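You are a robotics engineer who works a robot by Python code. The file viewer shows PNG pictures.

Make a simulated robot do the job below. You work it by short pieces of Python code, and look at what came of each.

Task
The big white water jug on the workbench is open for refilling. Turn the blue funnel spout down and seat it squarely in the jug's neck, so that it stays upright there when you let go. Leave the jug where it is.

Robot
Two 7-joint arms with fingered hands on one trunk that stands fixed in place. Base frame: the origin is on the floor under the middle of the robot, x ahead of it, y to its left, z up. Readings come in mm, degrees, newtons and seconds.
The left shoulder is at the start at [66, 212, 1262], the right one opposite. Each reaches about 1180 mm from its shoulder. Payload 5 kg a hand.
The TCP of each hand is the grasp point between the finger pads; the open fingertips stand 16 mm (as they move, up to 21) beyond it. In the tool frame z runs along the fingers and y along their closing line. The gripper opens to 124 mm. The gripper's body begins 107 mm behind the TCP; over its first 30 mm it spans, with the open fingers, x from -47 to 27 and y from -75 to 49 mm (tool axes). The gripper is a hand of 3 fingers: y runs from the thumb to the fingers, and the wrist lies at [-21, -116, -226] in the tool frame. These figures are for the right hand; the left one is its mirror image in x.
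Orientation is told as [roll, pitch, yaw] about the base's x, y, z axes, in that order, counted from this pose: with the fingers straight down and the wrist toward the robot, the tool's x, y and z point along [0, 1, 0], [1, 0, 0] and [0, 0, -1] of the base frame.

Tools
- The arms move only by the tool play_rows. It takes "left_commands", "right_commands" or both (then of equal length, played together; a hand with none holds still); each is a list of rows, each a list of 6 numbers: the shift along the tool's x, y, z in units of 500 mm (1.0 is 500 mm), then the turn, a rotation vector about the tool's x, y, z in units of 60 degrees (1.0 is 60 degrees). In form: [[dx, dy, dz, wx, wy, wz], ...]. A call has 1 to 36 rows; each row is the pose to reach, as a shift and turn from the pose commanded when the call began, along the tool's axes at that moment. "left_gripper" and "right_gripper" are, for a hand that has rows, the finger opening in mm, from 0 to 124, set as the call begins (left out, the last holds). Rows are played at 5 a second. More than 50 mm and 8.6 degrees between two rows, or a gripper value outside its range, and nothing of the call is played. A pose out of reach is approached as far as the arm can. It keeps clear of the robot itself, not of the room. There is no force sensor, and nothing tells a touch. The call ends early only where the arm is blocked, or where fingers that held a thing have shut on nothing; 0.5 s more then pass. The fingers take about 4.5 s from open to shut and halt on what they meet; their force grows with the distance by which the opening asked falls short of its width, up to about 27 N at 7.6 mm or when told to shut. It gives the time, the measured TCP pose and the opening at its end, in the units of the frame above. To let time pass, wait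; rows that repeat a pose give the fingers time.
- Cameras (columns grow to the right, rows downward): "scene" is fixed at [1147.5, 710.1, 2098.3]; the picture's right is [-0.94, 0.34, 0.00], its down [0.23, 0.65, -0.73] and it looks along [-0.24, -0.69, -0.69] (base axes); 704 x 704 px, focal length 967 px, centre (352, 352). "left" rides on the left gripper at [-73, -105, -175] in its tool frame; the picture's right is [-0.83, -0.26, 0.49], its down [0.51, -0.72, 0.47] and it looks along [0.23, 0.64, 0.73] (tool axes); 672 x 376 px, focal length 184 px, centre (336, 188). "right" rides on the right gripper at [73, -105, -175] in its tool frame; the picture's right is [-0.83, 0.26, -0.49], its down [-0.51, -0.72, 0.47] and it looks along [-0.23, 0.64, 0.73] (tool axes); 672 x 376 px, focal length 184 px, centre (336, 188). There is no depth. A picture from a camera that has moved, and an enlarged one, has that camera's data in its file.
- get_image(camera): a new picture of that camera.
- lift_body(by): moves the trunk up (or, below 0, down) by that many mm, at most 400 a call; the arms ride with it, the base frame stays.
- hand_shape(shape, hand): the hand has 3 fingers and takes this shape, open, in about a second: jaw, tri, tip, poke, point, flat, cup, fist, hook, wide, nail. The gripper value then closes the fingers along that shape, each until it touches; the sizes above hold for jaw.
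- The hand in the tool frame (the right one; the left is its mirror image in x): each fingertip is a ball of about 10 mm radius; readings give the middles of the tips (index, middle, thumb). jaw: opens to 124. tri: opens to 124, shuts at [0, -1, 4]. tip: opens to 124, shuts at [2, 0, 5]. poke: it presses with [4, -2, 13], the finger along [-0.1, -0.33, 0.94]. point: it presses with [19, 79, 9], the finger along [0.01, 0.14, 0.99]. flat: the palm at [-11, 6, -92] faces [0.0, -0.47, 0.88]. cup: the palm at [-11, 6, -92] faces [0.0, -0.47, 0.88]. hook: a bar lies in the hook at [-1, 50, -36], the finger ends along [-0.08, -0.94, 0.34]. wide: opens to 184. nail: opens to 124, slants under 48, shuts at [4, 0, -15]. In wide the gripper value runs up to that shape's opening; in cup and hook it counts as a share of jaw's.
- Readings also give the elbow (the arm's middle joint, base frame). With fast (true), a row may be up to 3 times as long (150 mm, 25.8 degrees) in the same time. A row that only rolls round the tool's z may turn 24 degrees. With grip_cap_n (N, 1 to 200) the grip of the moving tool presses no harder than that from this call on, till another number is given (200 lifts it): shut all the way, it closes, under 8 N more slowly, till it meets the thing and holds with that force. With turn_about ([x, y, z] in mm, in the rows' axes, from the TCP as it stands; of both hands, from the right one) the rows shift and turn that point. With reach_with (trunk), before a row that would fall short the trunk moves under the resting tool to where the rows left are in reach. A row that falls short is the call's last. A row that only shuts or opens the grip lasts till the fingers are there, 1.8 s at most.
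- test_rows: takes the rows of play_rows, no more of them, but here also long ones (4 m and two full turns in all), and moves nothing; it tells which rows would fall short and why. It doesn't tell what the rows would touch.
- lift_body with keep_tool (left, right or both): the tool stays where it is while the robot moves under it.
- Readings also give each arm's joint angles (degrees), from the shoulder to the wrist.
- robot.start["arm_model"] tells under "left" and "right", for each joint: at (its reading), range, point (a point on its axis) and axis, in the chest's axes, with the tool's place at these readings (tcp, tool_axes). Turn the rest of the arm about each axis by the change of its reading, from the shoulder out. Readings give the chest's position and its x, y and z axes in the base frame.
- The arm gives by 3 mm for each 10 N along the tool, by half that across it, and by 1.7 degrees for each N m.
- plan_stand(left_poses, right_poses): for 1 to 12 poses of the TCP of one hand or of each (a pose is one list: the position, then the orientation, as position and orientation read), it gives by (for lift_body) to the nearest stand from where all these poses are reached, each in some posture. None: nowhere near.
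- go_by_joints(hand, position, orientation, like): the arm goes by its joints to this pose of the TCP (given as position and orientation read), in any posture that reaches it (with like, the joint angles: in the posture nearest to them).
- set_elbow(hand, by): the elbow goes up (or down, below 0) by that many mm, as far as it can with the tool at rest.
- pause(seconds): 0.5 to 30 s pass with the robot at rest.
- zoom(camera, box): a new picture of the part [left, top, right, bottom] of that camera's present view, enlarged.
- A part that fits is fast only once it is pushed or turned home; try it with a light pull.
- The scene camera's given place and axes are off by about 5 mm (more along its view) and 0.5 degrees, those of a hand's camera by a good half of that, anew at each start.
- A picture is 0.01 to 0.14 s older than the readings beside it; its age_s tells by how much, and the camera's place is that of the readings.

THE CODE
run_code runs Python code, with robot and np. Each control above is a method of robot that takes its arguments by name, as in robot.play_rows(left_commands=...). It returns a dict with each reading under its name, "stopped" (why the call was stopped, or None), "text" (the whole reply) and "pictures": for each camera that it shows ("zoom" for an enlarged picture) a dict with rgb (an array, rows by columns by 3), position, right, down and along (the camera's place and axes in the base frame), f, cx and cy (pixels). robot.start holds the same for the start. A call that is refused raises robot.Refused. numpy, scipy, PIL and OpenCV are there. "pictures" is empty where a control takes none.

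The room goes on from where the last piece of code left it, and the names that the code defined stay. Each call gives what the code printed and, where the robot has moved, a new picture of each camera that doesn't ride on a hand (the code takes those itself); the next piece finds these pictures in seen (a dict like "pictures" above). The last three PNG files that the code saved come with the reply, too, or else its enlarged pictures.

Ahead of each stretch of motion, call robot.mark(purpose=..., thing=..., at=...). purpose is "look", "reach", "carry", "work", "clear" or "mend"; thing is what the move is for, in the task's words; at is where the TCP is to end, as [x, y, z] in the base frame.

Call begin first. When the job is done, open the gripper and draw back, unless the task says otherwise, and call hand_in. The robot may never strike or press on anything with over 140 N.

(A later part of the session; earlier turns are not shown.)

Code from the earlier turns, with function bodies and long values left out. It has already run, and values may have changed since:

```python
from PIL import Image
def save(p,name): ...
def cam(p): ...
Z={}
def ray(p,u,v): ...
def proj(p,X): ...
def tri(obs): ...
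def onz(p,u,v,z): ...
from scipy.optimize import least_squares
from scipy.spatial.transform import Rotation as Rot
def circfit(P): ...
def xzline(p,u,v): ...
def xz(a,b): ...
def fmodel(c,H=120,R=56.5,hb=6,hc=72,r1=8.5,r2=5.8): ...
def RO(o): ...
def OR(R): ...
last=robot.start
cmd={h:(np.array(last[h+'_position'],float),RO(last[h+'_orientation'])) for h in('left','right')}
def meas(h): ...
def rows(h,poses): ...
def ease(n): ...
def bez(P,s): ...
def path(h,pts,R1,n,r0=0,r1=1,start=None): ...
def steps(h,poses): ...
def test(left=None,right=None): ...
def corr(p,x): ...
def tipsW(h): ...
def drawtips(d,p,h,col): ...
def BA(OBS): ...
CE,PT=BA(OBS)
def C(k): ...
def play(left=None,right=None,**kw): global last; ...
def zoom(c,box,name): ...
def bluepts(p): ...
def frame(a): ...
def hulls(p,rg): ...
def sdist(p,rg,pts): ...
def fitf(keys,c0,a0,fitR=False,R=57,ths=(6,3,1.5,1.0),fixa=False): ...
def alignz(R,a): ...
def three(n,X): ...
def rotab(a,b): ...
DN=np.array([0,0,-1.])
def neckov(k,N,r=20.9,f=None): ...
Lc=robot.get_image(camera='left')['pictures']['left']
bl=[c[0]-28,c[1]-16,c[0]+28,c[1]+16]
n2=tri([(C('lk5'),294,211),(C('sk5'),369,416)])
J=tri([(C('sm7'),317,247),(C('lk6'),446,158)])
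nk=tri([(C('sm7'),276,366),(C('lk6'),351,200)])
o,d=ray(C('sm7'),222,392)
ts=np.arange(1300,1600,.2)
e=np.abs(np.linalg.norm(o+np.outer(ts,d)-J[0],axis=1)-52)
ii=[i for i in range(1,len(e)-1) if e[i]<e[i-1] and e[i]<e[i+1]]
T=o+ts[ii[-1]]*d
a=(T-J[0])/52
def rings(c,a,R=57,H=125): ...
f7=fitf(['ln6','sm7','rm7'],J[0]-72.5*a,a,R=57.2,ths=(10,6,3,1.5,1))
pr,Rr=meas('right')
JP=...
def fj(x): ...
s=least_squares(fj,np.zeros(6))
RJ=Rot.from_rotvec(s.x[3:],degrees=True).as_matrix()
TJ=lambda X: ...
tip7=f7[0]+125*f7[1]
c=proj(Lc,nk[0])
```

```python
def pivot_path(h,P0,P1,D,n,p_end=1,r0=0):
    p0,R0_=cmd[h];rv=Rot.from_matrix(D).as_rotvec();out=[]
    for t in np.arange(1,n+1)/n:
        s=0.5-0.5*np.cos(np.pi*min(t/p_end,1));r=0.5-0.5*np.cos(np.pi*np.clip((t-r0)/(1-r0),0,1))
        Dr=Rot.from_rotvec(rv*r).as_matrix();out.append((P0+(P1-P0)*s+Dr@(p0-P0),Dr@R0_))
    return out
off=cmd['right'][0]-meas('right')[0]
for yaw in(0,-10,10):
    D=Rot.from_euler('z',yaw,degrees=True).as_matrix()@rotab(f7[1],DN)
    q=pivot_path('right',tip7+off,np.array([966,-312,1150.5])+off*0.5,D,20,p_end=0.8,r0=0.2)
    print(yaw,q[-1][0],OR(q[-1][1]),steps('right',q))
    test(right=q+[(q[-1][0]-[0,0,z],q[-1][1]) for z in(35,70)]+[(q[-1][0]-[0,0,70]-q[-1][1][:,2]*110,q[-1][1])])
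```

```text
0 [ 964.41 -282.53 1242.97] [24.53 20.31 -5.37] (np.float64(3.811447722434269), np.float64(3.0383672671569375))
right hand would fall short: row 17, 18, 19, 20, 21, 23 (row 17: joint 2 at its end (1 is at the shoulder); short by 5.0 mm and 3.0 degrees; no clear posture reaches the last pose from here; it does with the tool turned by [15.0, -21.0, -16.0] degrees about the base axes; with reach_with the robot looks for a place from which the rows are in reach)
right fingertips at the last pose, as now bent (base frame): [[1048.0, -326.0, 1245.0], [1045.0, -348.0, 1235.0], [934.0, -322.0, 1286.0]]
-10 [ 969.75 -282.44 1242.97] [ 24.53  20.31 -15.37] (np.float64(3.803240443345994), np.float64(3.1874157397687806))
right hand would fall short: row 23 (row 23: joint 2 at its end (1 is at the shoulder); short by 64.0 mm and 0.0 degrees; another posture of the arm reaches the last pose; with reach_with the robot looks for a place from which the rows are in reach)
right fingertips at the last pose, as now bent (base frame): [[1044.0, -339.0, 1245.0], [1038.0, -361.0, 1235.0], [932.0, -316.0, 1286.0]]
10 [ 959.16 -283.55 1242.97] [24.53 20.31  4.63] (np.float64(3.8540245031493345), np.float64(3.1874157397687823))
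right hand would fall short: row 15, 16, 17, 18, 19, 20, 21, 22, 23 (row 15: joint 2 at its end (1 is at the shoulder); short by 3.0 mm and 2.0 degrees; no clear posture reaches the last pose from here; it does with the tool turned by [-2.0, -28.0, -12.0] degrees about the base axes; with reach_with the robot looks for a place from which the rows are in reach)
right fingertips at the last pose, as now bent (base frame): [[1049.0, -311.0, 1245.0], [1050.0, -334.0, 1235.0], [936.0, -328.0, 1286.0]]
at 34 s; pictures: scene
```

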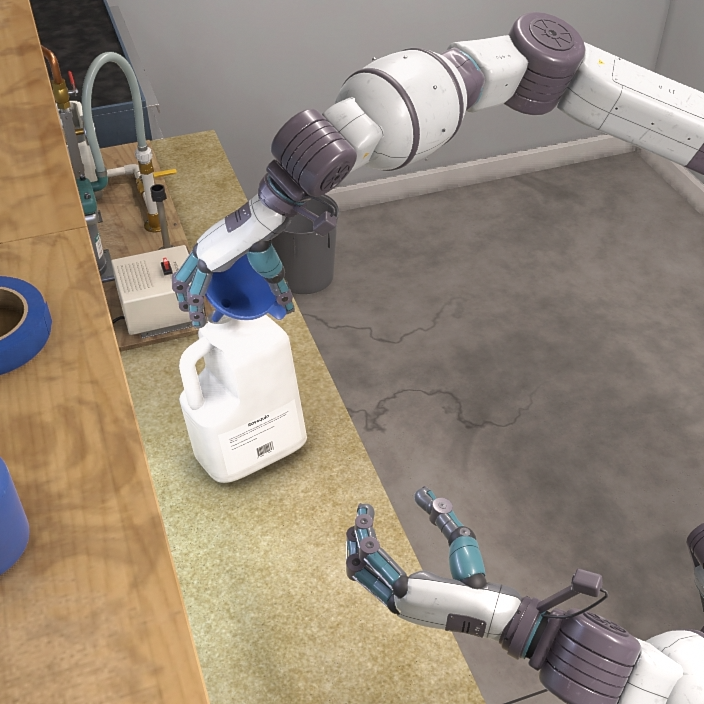

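```python
for yaw in(-20,-30,-40):
    D=Rot.from_euler('z',yaw,degrees=True).as_matrix()@rotab(f7[1],DN)
    q=pivot_path('right',tip7+off,np.array([966,-312,1150.5])+off*0.5,D,20,p_end=0.8,r0=0.2)
    print(yaw,q[-1][0],OR(q[-1][1]),steps('right',q))
    test(right=q+[(q[-1][0]-[0,0,z],q[-1][1]) for z in(35,70)]+[(q[-1][0]-[0,0,70]-q[-1][1][:,2]*110,q[-1][1])])
def crop(k,box,sc,name):
    p=dict(Z[k]);p['rgb']=np.array(Image.fromarray(p['rgb']).crop(box).resize(((box[2]-box[0])*sc,(box[3]-box[1])*sc),Image.BICUBIC))
    p['f']*=sc;p['cx']=(p['cx']-box[0])*sc;p['cy']=(p['cy']-box[1])*sc;Z[name]=p;save(p,name+'.png')
crop('lh4',(90,266,240,376),5,'lj4c')
zoom('left',[275,264,331,310],'lj7c')
zoom('scene',[210,395,310,485],'sj7c')
```

```text
-20 [ 975.03 -283.28 1242.97] [ 24.53  20.31 -25.37] (np.float64(3.983582488279023), np.float64(3.597680950580285))
every row is in reach
right fingertips at the last pose, as now bent (base frame): [[1038.0, -352.0, 1245.0], [1028.0, -372.0, 1235.0], [932.0, -310.0, 1286.0]]
-30 [ 980.09 -285.03 1242.97] [ 24.53  20.31 -35.37] (np.float64(4.32624279092534), np.float64(4.193127275441176))
every row is in reach
right fingertips at the last pose, as now bent (base frame): [[1030.0, -364.0, 1245.0], [1017.0, -382.0, 1235.0], [933.0, -304.0, 1286.0]]
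-40 [ 984.76 -287.63 1242.97] [ 24.53  20.31 -45.37] (np.float64(4.722549465179365), np.float64(4.906722141950796))
every row is in reach
right fingertips at the last pose, as now bent (base frame): [[1020.0, -374.0, 1245.0], [1004.0, -390.0, 1235.0], [935.0, -298.0, 1286.0]]
at 34 s; pictures: scene, lj4c.png, lj7c.png, sj7c.png
```

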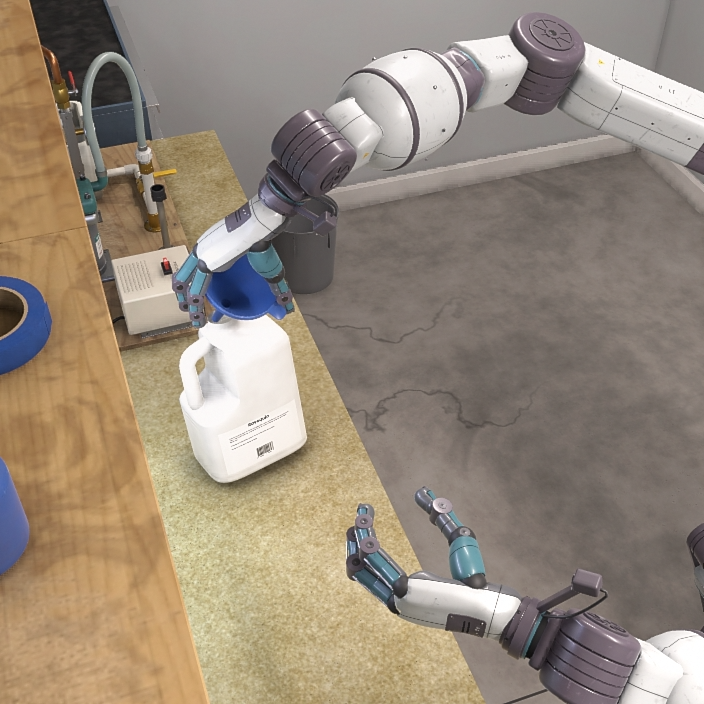

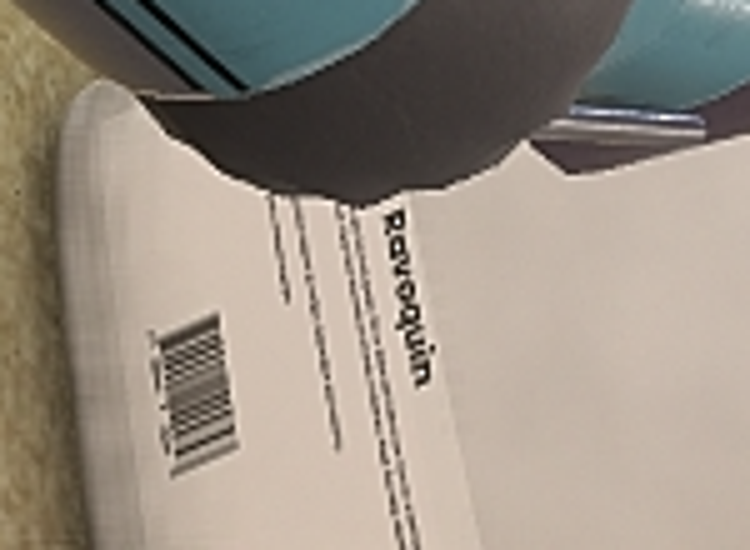

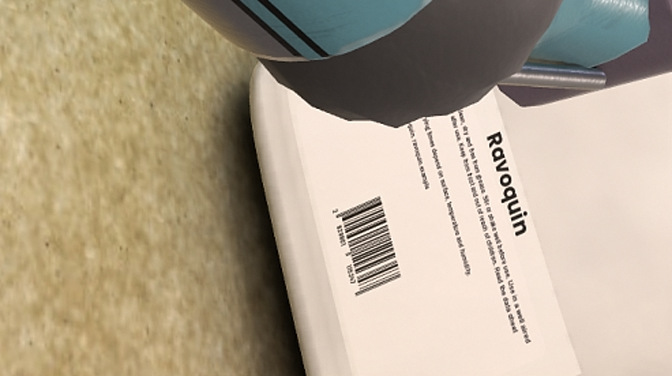

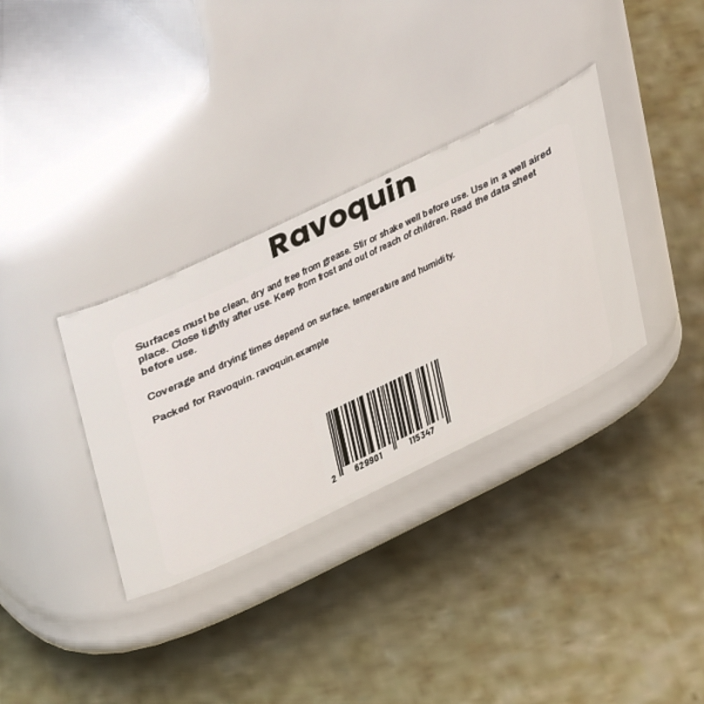

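```python
def T2(*ob): return tri([(C(k),u,v) for k,u,v in ob])
b1=T2(('sj',372,575),('lj4c',218,311));b2=T2(('sj',437,553),('lj4c',241,453));print(b1,b2)
print(T2(('sj7c',326,412),('lj7c',379,196)),T2(('sj7c',439,359),('lj7c',400,277)))
# label corners: on scene rays, same offset along ray as the barcode
dl=(b1[0]+b2[0]-PT['bc1']-PT['bc2'])/2;print(dl)
JP=[(b1[0],[('sj7c',326,412),('lj7c',379,196)]),(b2[0],[('sj7c',439,359),('lj7c',400,277)]),(PT['lab']+dl,[('sj7c',596,63),('lj7',248,295)]),(PT['lab2']+dl,[('sj7c',57,317)]),(n2[0],[('sm7',276,366),('lk7',339,187)])]
s=least_squares(fj,np.zeros(6));print(s.x,s.fun)
RJ=Rot.from_rotvec(s.x[3:],degrees=True).as_matrix()
for X in([885,-345,903],[1030,-335,903],[885,-255,903],[1030,-245,903]):print(X,TJ(X)-X)
pts=[(132,358),(160,415),(230,444),(290,450),(400,436),(490,401),(550,362),(150,310),(200,265),(260,232)]
ax=RJ[:,2];c0=TJ(n2[0]);P=[]
for u,v in pts:
    o,d=ray(C('sk7'),u,v);P.append(RJ.T@(o+d*((c0-o)@ax)/(d@ax)-c0))
print(c0,circfit(P),RJ.T@(tip7-c0))
```

```text
(array([ 971.36, -237.85,  942.87]), array([1.32, 1.32])) (array([ 942.57, -242.12,  941.75]), array([0.43, 0.43]))
(array([ 966.36, -259.47,  959.69]), array([0.55, 0.55])) (array([ 938.57, -266.05,  960.15]), array([0.18, 0.18]))
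[-0.68 -5.2  -7.28]
[  0.29 -14.94   7.49   9.84   2.67   7.52] [-0.38  0.43  0.52  0.18 -0.28 -0.03 -0.17  0.86  0.01 -0.03  1.13 -0.82 -0.51  1.52  0.24 -0.09  0.25  0.77]
[885, -345, 903] [  7.23 -24.4    1.76]
[1030, -335, 903] [ 4.57 -5.18 -1.58]
[885, -255, 903] [ -4.13 -26.5   17.36]
[1030, -245, 903] [-6.79 -7.27 14.03]
[ 978.9  -354.76 1156.91] (array([-0.09, -0.8 ]), np.float64(20.673517144011747), array([ 0.22,  0.23, -0.05, -0.19, -0.27, -0.17,  0.46,  0.15, -0.21, -0.18])) [ 7.75 -7.07 -4.78]
at 34 s; pictures: none, as the robot has not moved
```

```python
q=pivot_path('right',tip7+off,np.array([966,-313,1151.5])+off*0.5,np.eye(3),12)
robot.mark(purpose='mend',thing='big white water jug',at=[float(x) for x in q[-1][0]])
pr,Rr=meas('right');ct=Rr.T@(f7[0]-pr);at=Rr.T@f7[1]
play(right=q)
def look(n):
    zoom('left',[335,205,445,267],'lm'+n);zoom('right',[210,130,450,310],'rm'+n);zoom('scene',[170,235,310,375],'sm'+n)
    return ['lm'+n,'rm'+n,'sm'+n]
ks=look('8');pr,Rr=meas('right')
f8=fitf(ks,pr+Rr@ct,Rr@at,R=57.2,ths=(10,6,3,1.5,1));print('tip',f8[0]+125*f8[1],Rr.T@(f8[0]-pr),Rr.T@f8[1])
```

```text
t 37.1 stopped None
right [942.2, -244.6, 1215.8] [-0.5, 0.7, -10.0] 106.1 [[8.1, 56.1, 6.0], [-15.9, 60.3, 5.0], [-1.0, -63.6, 3.8]] [-40.2, 144.2, 70.4, 73.2, -97.0, 66.4, -130.5] [441.4, -464.2, 1417.4]
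['lm8', 'rm8', 'sm8'] c [ 933.19 -259.87 1254.79] a*100 [ 29.83 -40.12 -86.61] R 57.2 {'lm8': (71, 0.3), 'rm8': (82, 0.61), 'sm8': (105, 0.32)}
tip [ 970.48 -310.02 1146.53] [-16.94  -6.69 -38.76] [-0.34  0.37  0.86]
at 37 s; pictures: scene, olm8.png, orm8.png, osm8.png
```

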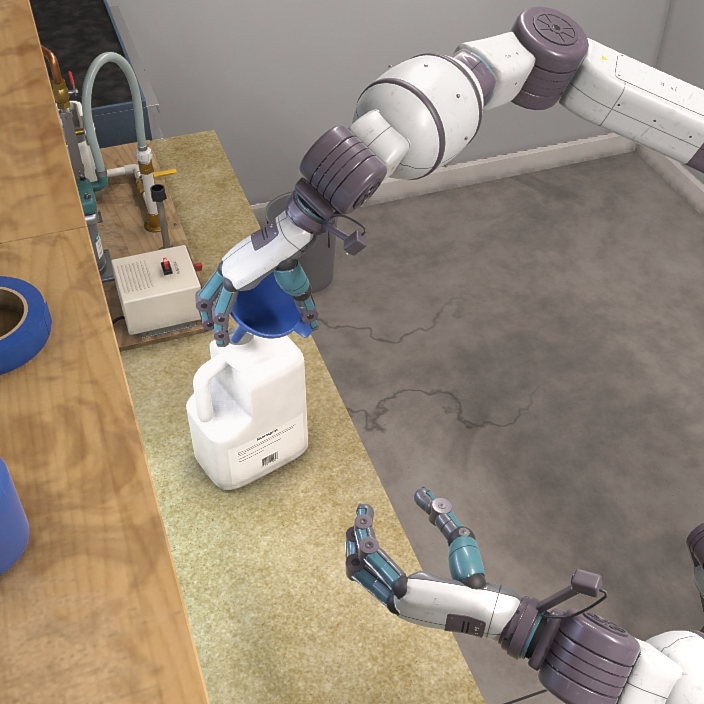

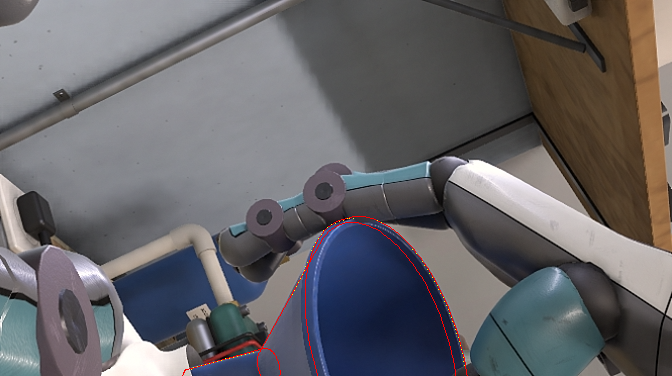

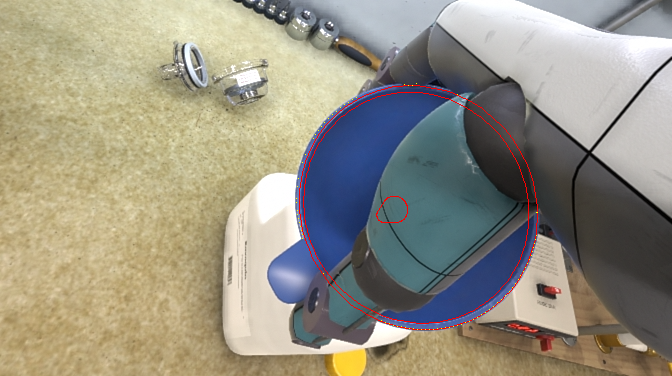

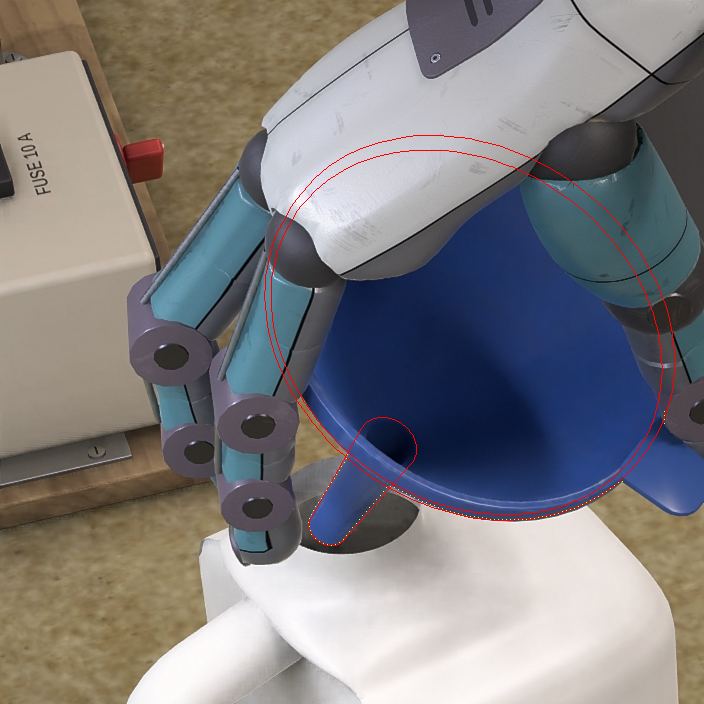

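```python
def look(n):
    zoom('left',[335,228,465,301],'lm'+n);zoom('right',[210,130,450,310],'rm'+n);zoom('scene',[170,225,320,375],'sm'+n)
    return ['lm'+n,'rm'+n,'sm'+n]
ks=look('8');pr,Rr=meas('right')
f8=fitf(ks,pr+Rr@ct,Rr@at,R=57.2,ths=(10,6,3,1.5,1));print('tip',f8[0]+125*f8[1],Rr.T@(f8[0]-pr),Rr.T@f8[1])
zoom('left',bl,'lk8');zoom('scene',[210,305,270,365],'sk8')
Image.open('olm8.png').save('olm8b.png')
print(last['text'])
```

```text
['lm8', 'rm8', 'sm8'] c [ 932.83 -258.11 1256.56] a*100 [ 30.18 -40.3  -86.4 ] R 57.2 {'lm8': (44, 0.68), 'rm8': (106, 0.35), 'sm8': (100, 0.26)}
tip [ 970.56 -308.48 1148.56] [-15.28  -7.38 -40.54] [-0.34  0.38  0.86]
clock: 37.1
left_position: [889.0, 109.6, 1229.0]
left_orientation: [-93.9, 0.3, 3.0]
left_grip_width: 50.6
left_shape: jaw
left_fingertips: [[-8.1, 34.0, 5.4], [15.7, 34.2, 5.5], [0.4, -35.7, 4.3]]
left_joint angles: [70.7, 31.3, -22.7, 88.9, 94.9, -38.3, 51.3]
left_elbow: [390.5, 451.0, 992.2]
right_position: [942.2, -244.6, 1215.8]
right_orientation: [-0.5, 0.7, -10.0]
right_grip_width: 106.1
right_shape: jaw
right_fingertips: [[8.1, 56.1, 6.0], [-15.9, 60.3, 5.0], [-1.0, -63.6, 3.8]]
right_joint angles: [-40.2, 144.2, 70.4, 73.2, -97.0, 66.4, -130.5]
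right_elbow: [441.4, -464.2, 1417.4]
right joints allow a turn about the tool's z of: [20.0, -30.0]
trunk travel left (down, up): [-455.0, 109.0]
chest position: [47.3, -0.3, 1270.7]
chest axes: [[0.9043, 0.0, -0.4269], [0.0, 1.0, 0.0], [0.4269, 0.0, 0.9043]]
at 37 s; pictures: lk8.png, sk8.png, olm8b.png
```

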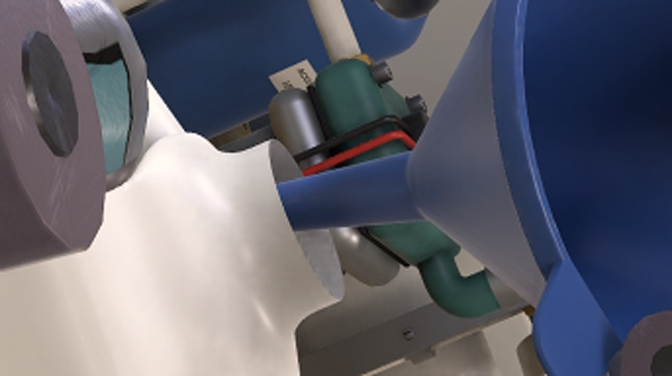

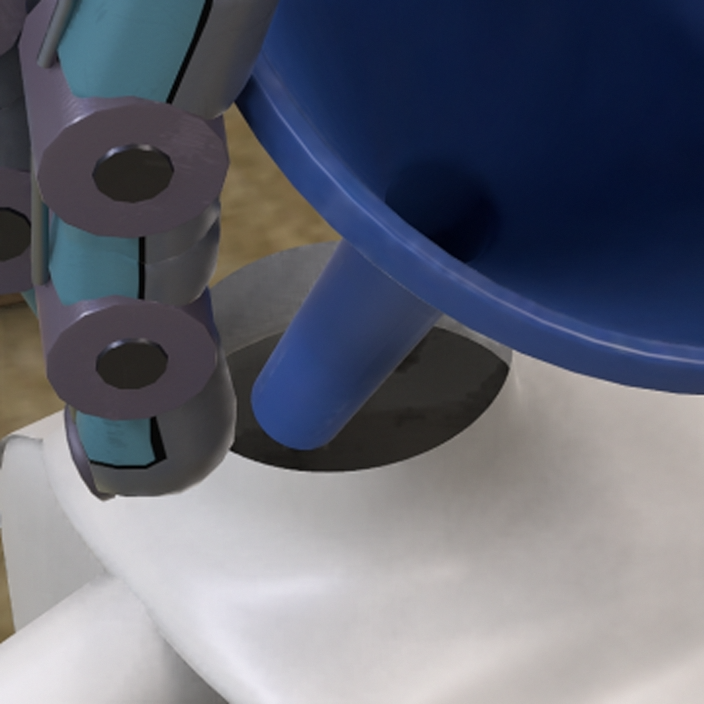

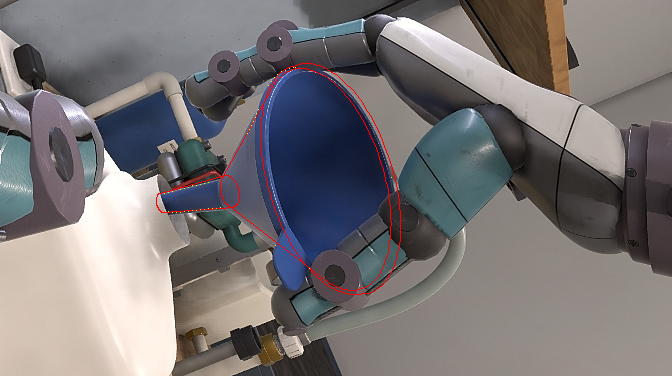

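```python
n8=T2(('lk8',305,219.5),('sk8',341,356));print(n8)
J8=T2(('lk8',416,186),('sk8',443,212));print(J8,f8[0]+72.5*f8[1])
f8b=fitf(['lk8','sk8','sm8','rm8'],f8[0],f8[1],R=57.2,ths=(2,1.5,1));tip8=f8b[0]+125*f8b[1];print(tip8,tip8-n8[0])
pr,Rr=meas('right');ct=Rr.T@(f8b[0]-pr);at=Rr.T@f8b[1]
off=cmd['right'][0]-pr;print(off)
D=Rot.from_euler('z',-25,degrees=True).as_matrix()@rotab(f8b[1],DN)
q=pivot_path('right',tip8+off,n8[0]+[0,0,-3]+off*0.5,D,16,p_end=0.5)
print(q[-1][0],OR(q[-1][1]),steps('right',q))
t=robot.test_rows(right_commands=rows('right',q+[(q[-1][0]-[0,0,z],q[-1][1]) for z in(35,70)]+[(q[-1][0]-[0,0,70]-q[-1][1][:,2]*110,q[-1][1])]))['text'];print(t)
if t.startswith('every row') and np.linalg.norm(tip8-n8[0])<15:
    robot.mark(purpose='mend',thing='blue funnel',at=[float(x) for x in q[-1][0]])
    play(right=q);print(last['chest axes'])
    ks=look('9');pr,Rr=meas('right')
    zoom('left',bl,'lk9');zoom('scene',[210,305,270,365],'sk9')
    f9=fitf(ks,pr+Rr@ct,Rr@at,R=57.2,ths=(10,6,3,1.5,1));print('tip',f9[0]+125*f9[1]-n8[0],Rr.T@(f9[0]-pr),Rr.T@f9[1])
```

```text
(array([ 964.55, -309.92, 1153.26]), array([0.58, 0.58]))
(array([ 954.44, -291.2 , 1188.87]), array([1.6, 1.6])) [ 954.71 -287.32 1193.92]
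['lk8', 'sk8', 'sm8', 'rm8'] c [ 932.35 -257.91 1256.55] a*100 [ 30.4  -40.66 -86.15] R 57.2 {'lk8': (93, 0.45), 'sk8': (202, 0.33), 'sm8': (112, 0.38), 'rm8': (111, 0.43)}
[ 970.35 -308.73 1148.86] [ 5.8   1.19 -4.4 ]
[-0.22 -1.11  0.39]
[ 974.9  -282.97 1242.76] [ 21.88  22.34 -30.47] (np.float64(5.863670264919086), np.float64(3.829089697328308))
right hand would fall short: row 19 (row 19: joint 2 at its end (1 is at the shoulder); short by 43.0 mm and 0.0 degrees; another posture of the arm reaches the last pose; with reach_with the robot looks for a place from which the rows are in reach)
right fingertips at the last pose, as now bent (base frame): [[1037.0, -355.0, 1243.0], [1025.0, -374.0, 1234.0], [936.0, -306.0, 1287.0]]
at 37 s; pictures: scene, osk8.png, osm8.png, orm8.png
```

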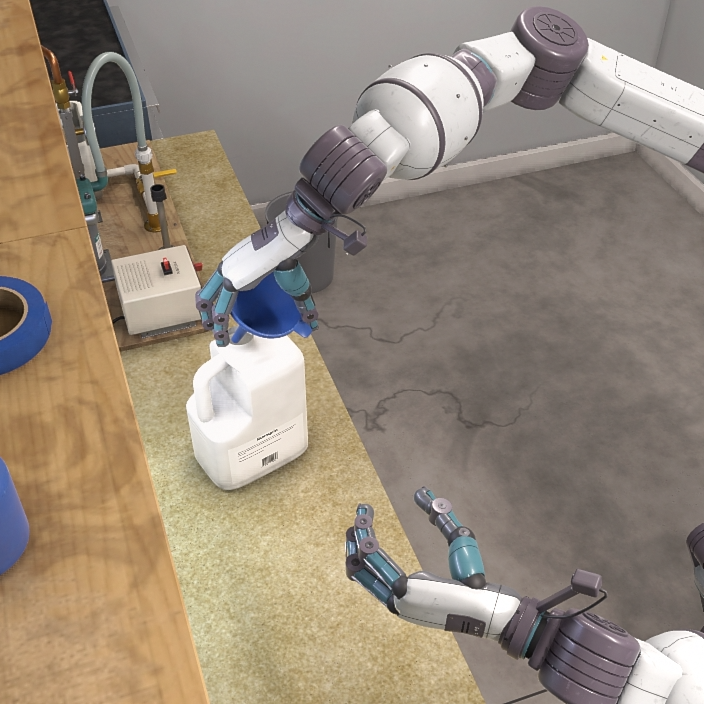

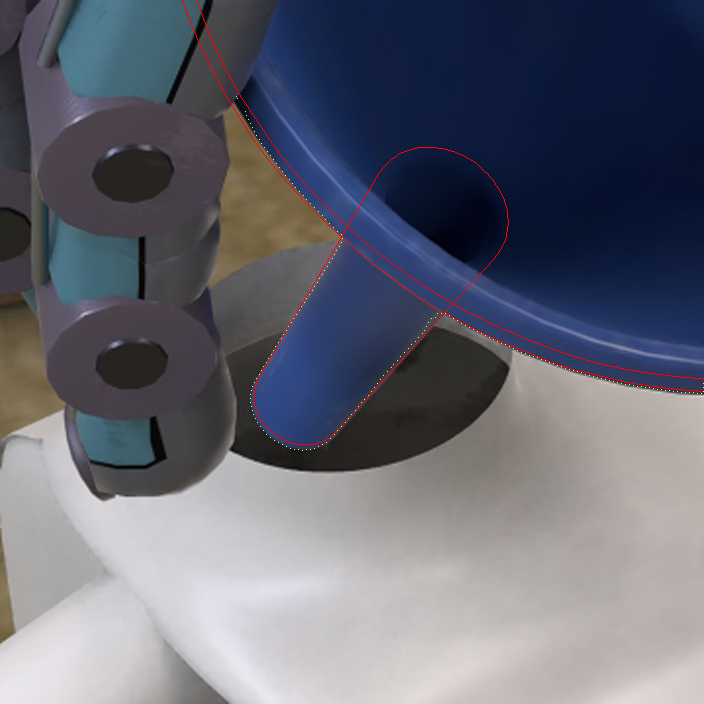

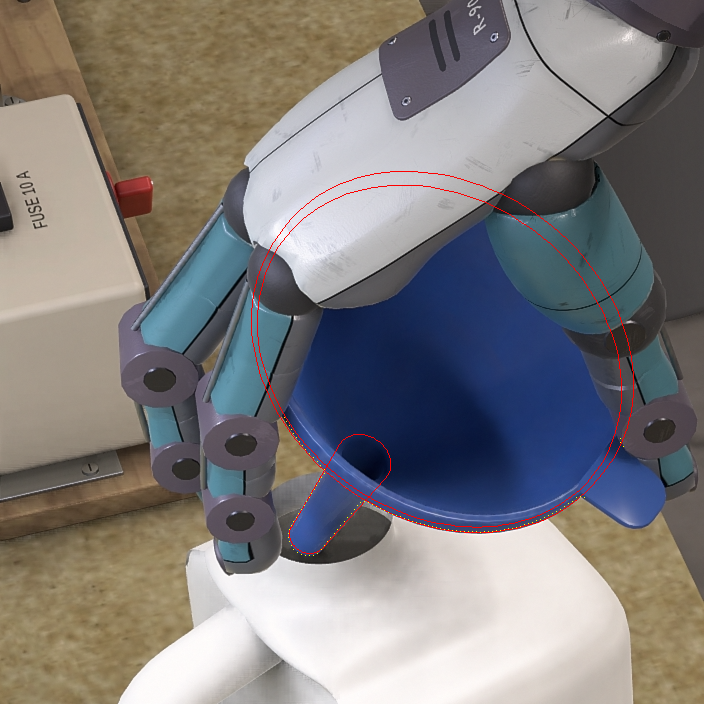

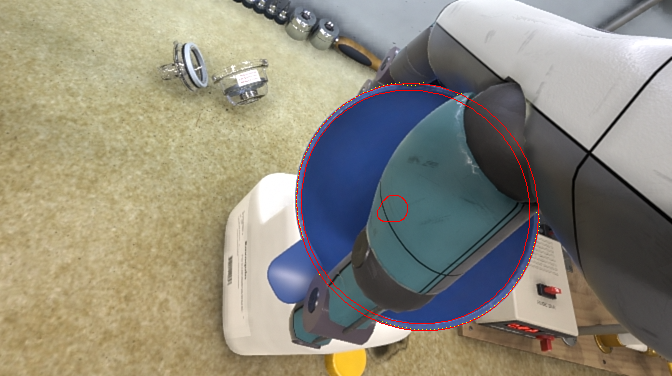

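```python
AM=robot.start['arm_model']
def fk(h,qj):
    m=AM[h];R=np.eye(3);t=np.zeros(3)
    for a,p,q0,qq in zip(m['axis'],m['point'],m['at'],qj):
        Ri=Rot.from_rotvec(np.array(a)/np.linalg.norm(a)*(qq-q0),degrees=True).as_matrix();p=np.array(p);t=t+R@(p-Ri@p);R=R@Ri
    Rc=np.array(last['chest axes']).T
    return np.array(last['chest position'])+Rc@(R@np.array(m['tcp'])+t),Rc@R@np.array(m['tool_axes']).T
print(fk('right',last['right_joint angles'])[0],OR(fk('right',last['right_joint angles'])[1]))
def ik(h,p,R,q0):
    lo,hi=np.array(AM[h]['range']).T
    def f(x):
        pp,RR_=fk(h,x);return np.r_[pp-p,5*Rot.from_matrix(RR_.T@R).as_rotvec(degrees=True),np.exp(-(x-lo)/12),np.exp(-(hi-x)/12)]
    s=least_squares(f,q0);return s.x,min((s.x-lo).min(),(hi-s.x).min()),np.abs(s.fun[:6]).max()
for yaw in(-25,-35,-45,-55):
    D=Rot.from_euler('z',yaw,degrees=True).as_matrix()@rotab(f8b[1],DN)
    q=pivot_path('right',tip8+off,n8[0]+[0,0,-3]+off*0.5,D,18,p_end=0.5)
    ex=[(q[-1][0]-[0,0,z],q[-1][1]) for z in(0,70)]+[(q[-1][0]-[0,0,70]-q[-1][1][:,2]*110,q[-1][1])]
    print(yaw,robot.test_rows(right_commands=rows('right',q+ex))['text'].split('\n')[0])
    for p,R in ex:print('  ',ik('right',p,R,last['right_joint angles']))
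    print('   tips at seat',np.array([ex[1][0]+ex[1][1]@np.array(t)-n8[0] for t in last['right_fingertips']]).round(0).tolist(),'wrist',ex[0][0]+ex[0][1]@[-21,-116,-226])
```

```text
[ 939.9  -244.7  1216.66] [-0.49  0.65 -9.98]
-25 right hand would fall short: row 21 (row 21: joint 2 at its end (1 is at the shoulder); short by 44.0 mm and 0.0 degrees; another posture of the arm reaches the last pose; with reach_with the robot looks for a place from which the rows are in reach)
   (array([ -48.94,  147.3 ,   86.09,   48.27,  -82.73,   78.4 , -122.65]), np.float64(-0.3008675306044779), np.float64(0.015843089745885663))
   (array([ -51.36,  144.95,   81.4 ,   53.25,  -81.18,   71.95, -120.61]), np.float64(2.048657438701838), np.float64(0.009909631828918464))
   (array([ -48.46,  150.05,   87.71,   35.64,  -82.04,   81.37, -132.41]), np.float64(-3.0473248300838236), np.float64(0.035739422606184235))
   tips at seat [[59.0, 10.0, -4.0], [48.0, -10.0, -13.0], [-41.0, 58.0, 40.0]] wrist [ 895.99 -356.86 1473.59]
-35 every row is in reach
   (array([ -48.6 ,  146.58,   85.78,   51.39,  -87.07,   78.62, -110.27]), np.float64(0.4237436121223084), np.float64(0.013069206763361763))
   (array([ -50.96,  144.38,   81.08,   56.1 ,  -85.87,   72.3 , -107.83]), np.float64(2.6171438602194996), np.float64(0.0085090681238853))
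   (array([ -47.5 ,  146.49,   86.34,   44.12,  -85.84,   80.56, -117.7 ]), np.float64(0.5068389515694491), np.float64(0.0153117067641233))
   tips at seat [[60.0, -1.0, -4.0], [46.0, -19.0, -13.0], [-31.0, 64.0, 40.0]] wrist [ 888.97 -344.27 1473.59]
-45 every row is in reach
   (array([-48.43, 146.39,  85.72,  53.58, -91.3 ,  79.91, -98.35]), np.float64(0.6091011167808347), np.float64(0.012058957387012015))
   (array([-50.81, 144.29,  81.14,  58.12, -90.42,  73.81, -95.51]), np.float64(2.7086546017062574), np.float64(0.008036577019197466))
   (array([ -46.59,  144.23,   85.23,   50.41,  -89.67,   81.13, -103.89]), np.float64(2.7740821595772047), np.float64(0.009045526298905315))
   tips at seat [[59.0, -11.0, -4.0], [42.0, -26.0, -13.0], [-19.0, 69.0, 40.0]] wrist [ 884.25 -330.65 1473.59]
-55 every row is in reach
   (array([-48.42, 146.69,  85.87,  54.9 , -95.2 ,  82.11, -87.02]), np.float64(0.3089465922323029), np.float64(0.01227894162263965))
   (array([-50.89, 144.64,  81.51,  59.35, -94.57,  76.29, -83.83]), np.float64(2.3623487008157156), np.float64(0.008273200309076856))
   (array([-45.84, 142.89,  84.46,  55.2 , -93.3 ,  82.91, -90.78]), np.float64(4.109452215194409), np.float64(0.006553775425231834))
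   tips at seat [[56.0, -21.0, -4.0], [37.0, -33.0, -13.0], [-7.0, 71.0, 40.0]] wrist [ 881.96 -316.42 1473.59]
at 37 s; pictures: scene
```

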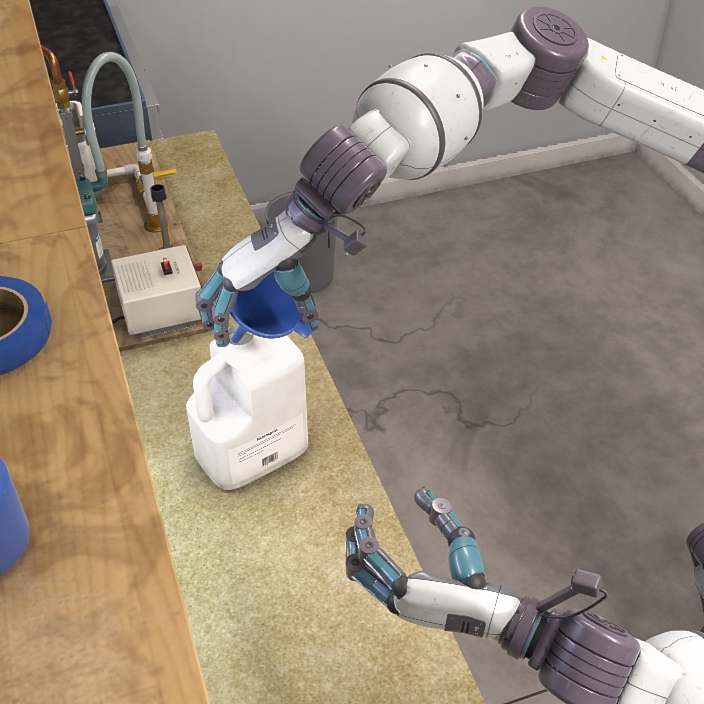

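```python
D=Rot.from_euler('z',-45,degrees=True).as_matrix()@rotab(f8b[1],DN)
q=pivot_path('right',tip8+off,n8[0]+[0,0,-1]+off*0.5,D,18,p_end=0.4)
robot.mark(purpose='mend',thing='blue funnel',at=[float(x) for x in q[-1][0]])
play(right=q);print(last['chest axes'],cmd['right'][0],OR(cmd['right'][1]))
ks=look('9');pr,Rr=meas('right')
zoom('left',bl,'lk9');zoom('scene',[210,305,270,365],'sk9')
f9=fitf(['lk9','sk9']+ks,pr+Rr@ct,Rr@at,R=57.2,ths=(10,6,3,1.5,1));print('tip',f9[0]+125*f9[1]-n8[0],Rr.T@(f9[0]-pr),Rr.T@f9[1])
```

```text
t 41.2 stopped None
right [983.0, -287.7, 1244.4] [21.9, 22.0, -50.5] 108.7 [[9.3, 57.2, 7.0], [-15.9, 60.3, 5.0], [-0.1, -63.8, 5.6]] [-44.6, 146.6, 77.2, 54.3, -85.3, 76.5, -98.0] [461.0, -445.3, 1399.8]
[[0.9051, 0.0001, -0.4251], [0.0, 1.0, 0.0002], [0.4251, -0.0002, 0.9051]] [ 983.68 -288.21 1244.76] [ 21.88  22.34 -50.47]
['lk9', 'sk9', 'lm9', 'rm9', 'sm9'] c [ 963.95 -309.03 1274.44] a*100 [  5.63   0.08 -99.84] R 57.2 {'lk9': (176, 0.29), 'sk9': (236, 0.35), 'lm9': (116, 0.47), 'rm9': (67, 0.31), 'sm9': (238, 0.35)}
tip [ 6.45  0.98 -3.62] [-15.23  -7.22 -37.9 ] [-0.3   0.41  0.86]
at 41 s; pictures: scene, olm9.png, orm9.png, osm9.png
```

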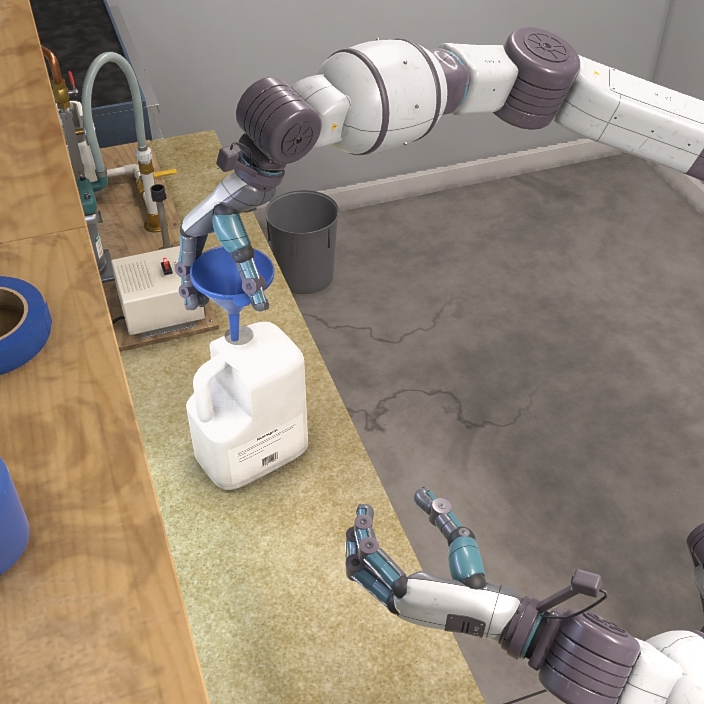

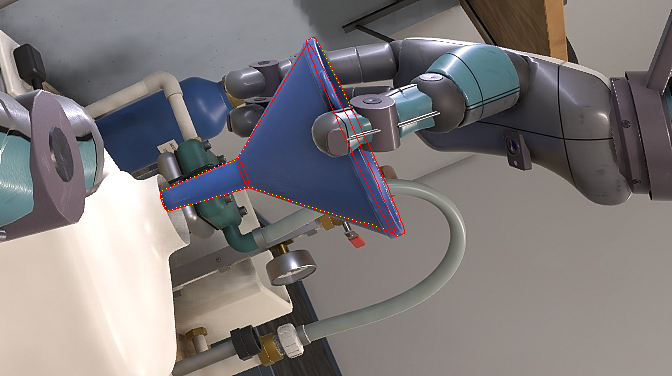

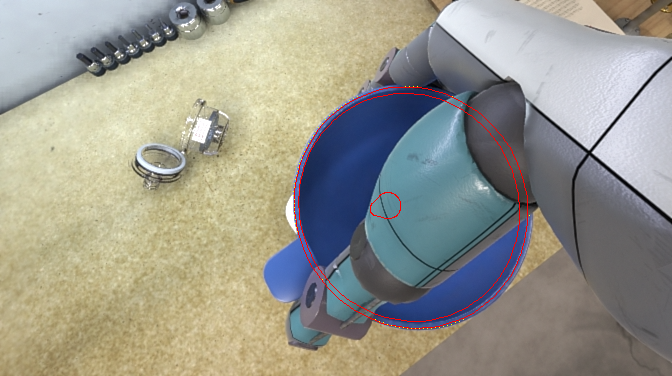

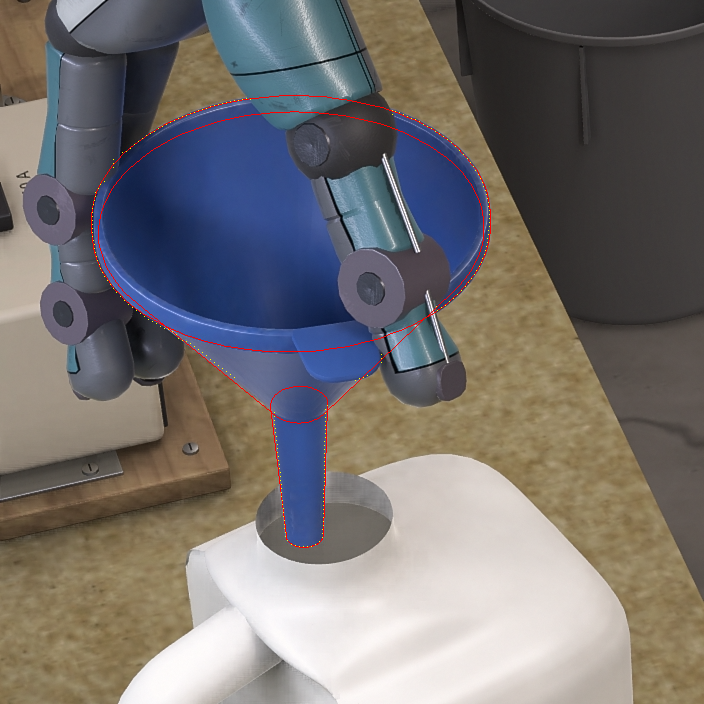

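```python
def goto_tip(f,target,n=5,lift=0,a=DN,**kw):
    pr,Rr=meas('right');off=cmd['right'][0]-pr;tip=f[0]+125*f[1]
    global ct,at
    ct=Rr.T@(f[0]-pr);at=Rr.T@f[1]
    D=rotab(f[1],a);R1=D@cmd['right'][1];rv=Rot.from_matrix(D).as_rotvec();q=[]
    P0=tip+off;P1=np.array(target)+off*0.5
    for s in ease(n):
        r=1-(1-s)**3;Dr=Rot.from_rotvec(rv*r).as_matrix()
        P=P0+(P1-P0)*[r,r,0];P[2]=bez([[P0[2]],[P0[2]+lift],[P1[2]]],s)[0]
        q.append((P+Dr@(cmd['right'][0]-P0),Dr@cmd['right'][1]))
    t=robot.test_rows(right_commands=rows('right',q))['text'];print(t.split('\n')[0],q[-1][0],OR(q[-1][1]))
    if t.startswith('every row'):play(right=q,**kw);print(last['chest axes'][0])
def measure(n):
    ks=look(n);pr,Rr=meas('right')
    zoom('left',bl,'lk'+n);zoom('scene',[210,305,270,365],'sk'+n)
    f=fitf([ks[1],ks[0],ks[2],'lk'+n,'sk'+n],pr+Rr@ct,Rr@at,R=57.2,ths=(10,6,3,1.5,1));print('tip',f[0]+125*f[1]-n8[0],'seat',f[0]+54.7*f[1]-n8[0],'in hand',Rr.T@(f[0]-pr),Rr.T@f[1]);return f
robot.mark(purpose='carry',thing='blue funnel',at=[float(x) for x in cmd['right'][0]-[0,0,66]])
goto_tip(f9,n8[0]+[0,0,-10],n=6,lift=8)
f10=measure('10')
```

```text
right hand would fall short: row 5, 6 (row 5: joint 2 at its end (1 is at the shoulder); short by 7.0 mm and 2.0 degrees; another posture of the arm reaches the last pose; with reach_with the robot looks for a place from which the rows are in reach) [ 982.21 -288.86 1237.35] [ 19.11  24.34 -51.56]
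['rm10', 'lm10', 'sm10', 'lk10', 'sk10'] c [ 963.98 -308.95 1274.52] a*100 [  5.6    0.02 -99.84] R 57.2 {'rm10': (71, 0.37), 'lm10': (114, 0.49), 'sm10': (238, 0.34), 'lk10': (175, 0.26), 'sk10': (235, 0.34)}
tip [ 6.43  1.   -3.54] seat [ 2.49  0.98 66.65] in hand [-15.14  -7.3  -37.92] [-0.3   0.41  0.86]
at 41 s; pictures: scene, osm10.png, olk10.png, osk10.png
```

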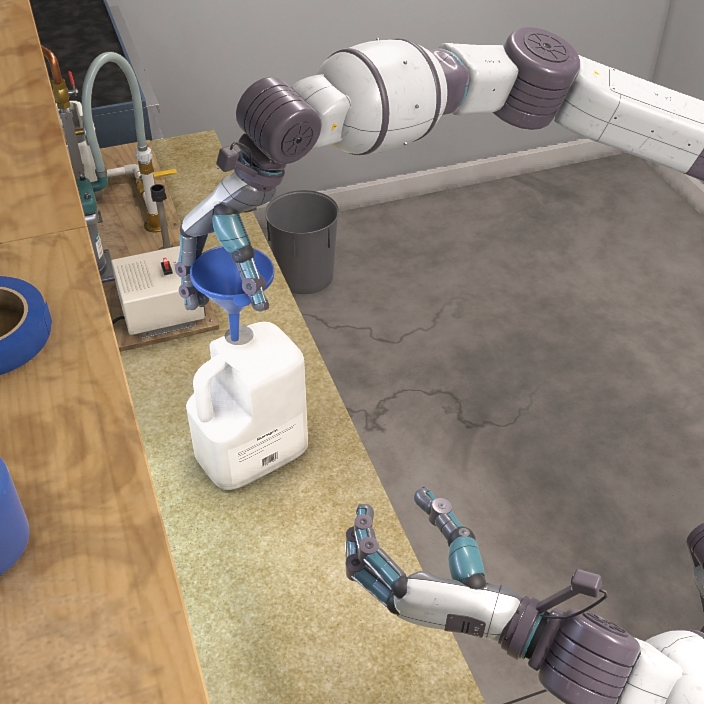

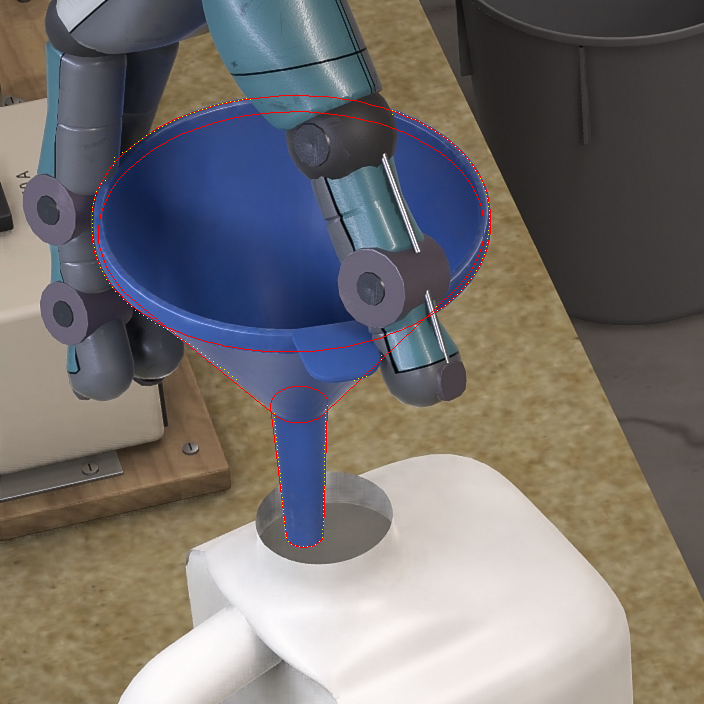

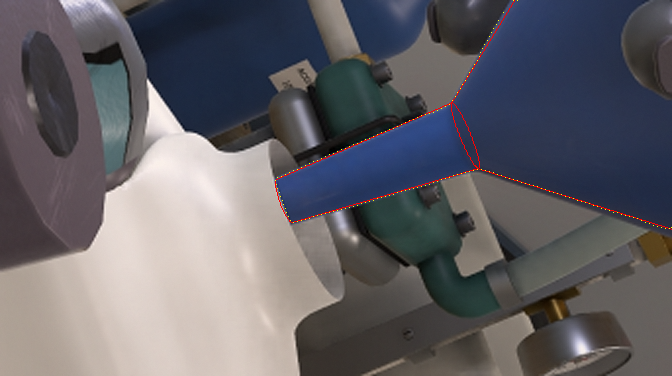

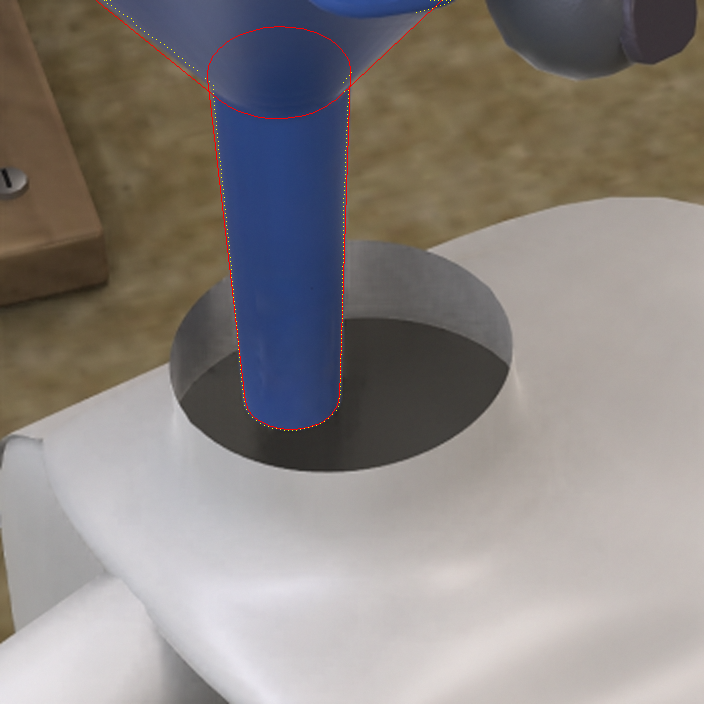

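```python
def rotab(a,b):
    ax=np.cross(a,b);n=np.linalg.norm(ax)
    return np.eye(3) if n<1e-9 else Rot.from_rotvec(ax/n*np.arcsin(n)).as_matrix()
goto_tip(f10,n8[0]+[-0.5,0,-11],n=5,lift=8,a=f10[1])
f11=measure('11')
```

```text
every row is in reach [ 976.41 -288.95 1237.12] [ 21.88  22.34 -50.47]
t 42.6 stopped None
right [975.5, -288.4, 1238.4] [21.7, 22.3, -50.5] 108.7 [[9.3, 57.2, 7.0], [-15.9, 60.3, 5.0], [1.2, -64.3, 4.8]] [-45.1, 145.4, 77.9, 56.4, -86.0, 76.7, -97.0] [454.9, -455.2, 1394.7]
[0.9056, 0.0, -0.4241]
['rm11', 'lm11', 'sm11', 'lk11', 'sk11'] c [ 956.65 -310.88 1268.72] a*100 [  4.95   1.27 -99.87] R 57.2 {'rm11': (69, 0.43), 'lm11': (111, 0.4), 'sm11': (221, 0.39), 'lk11': (151, 0.26), 'sk11': (230, 0.29)}
tip [-1.71  0.63 -9.37] seat [-5.19 -0.27 60.83] in hand [-15.68  -6.55 -38.62] [-0.3   0.4   0.87]
at 43 s; pictures: scene, osm11.png, olk11.png, osk11.png
```

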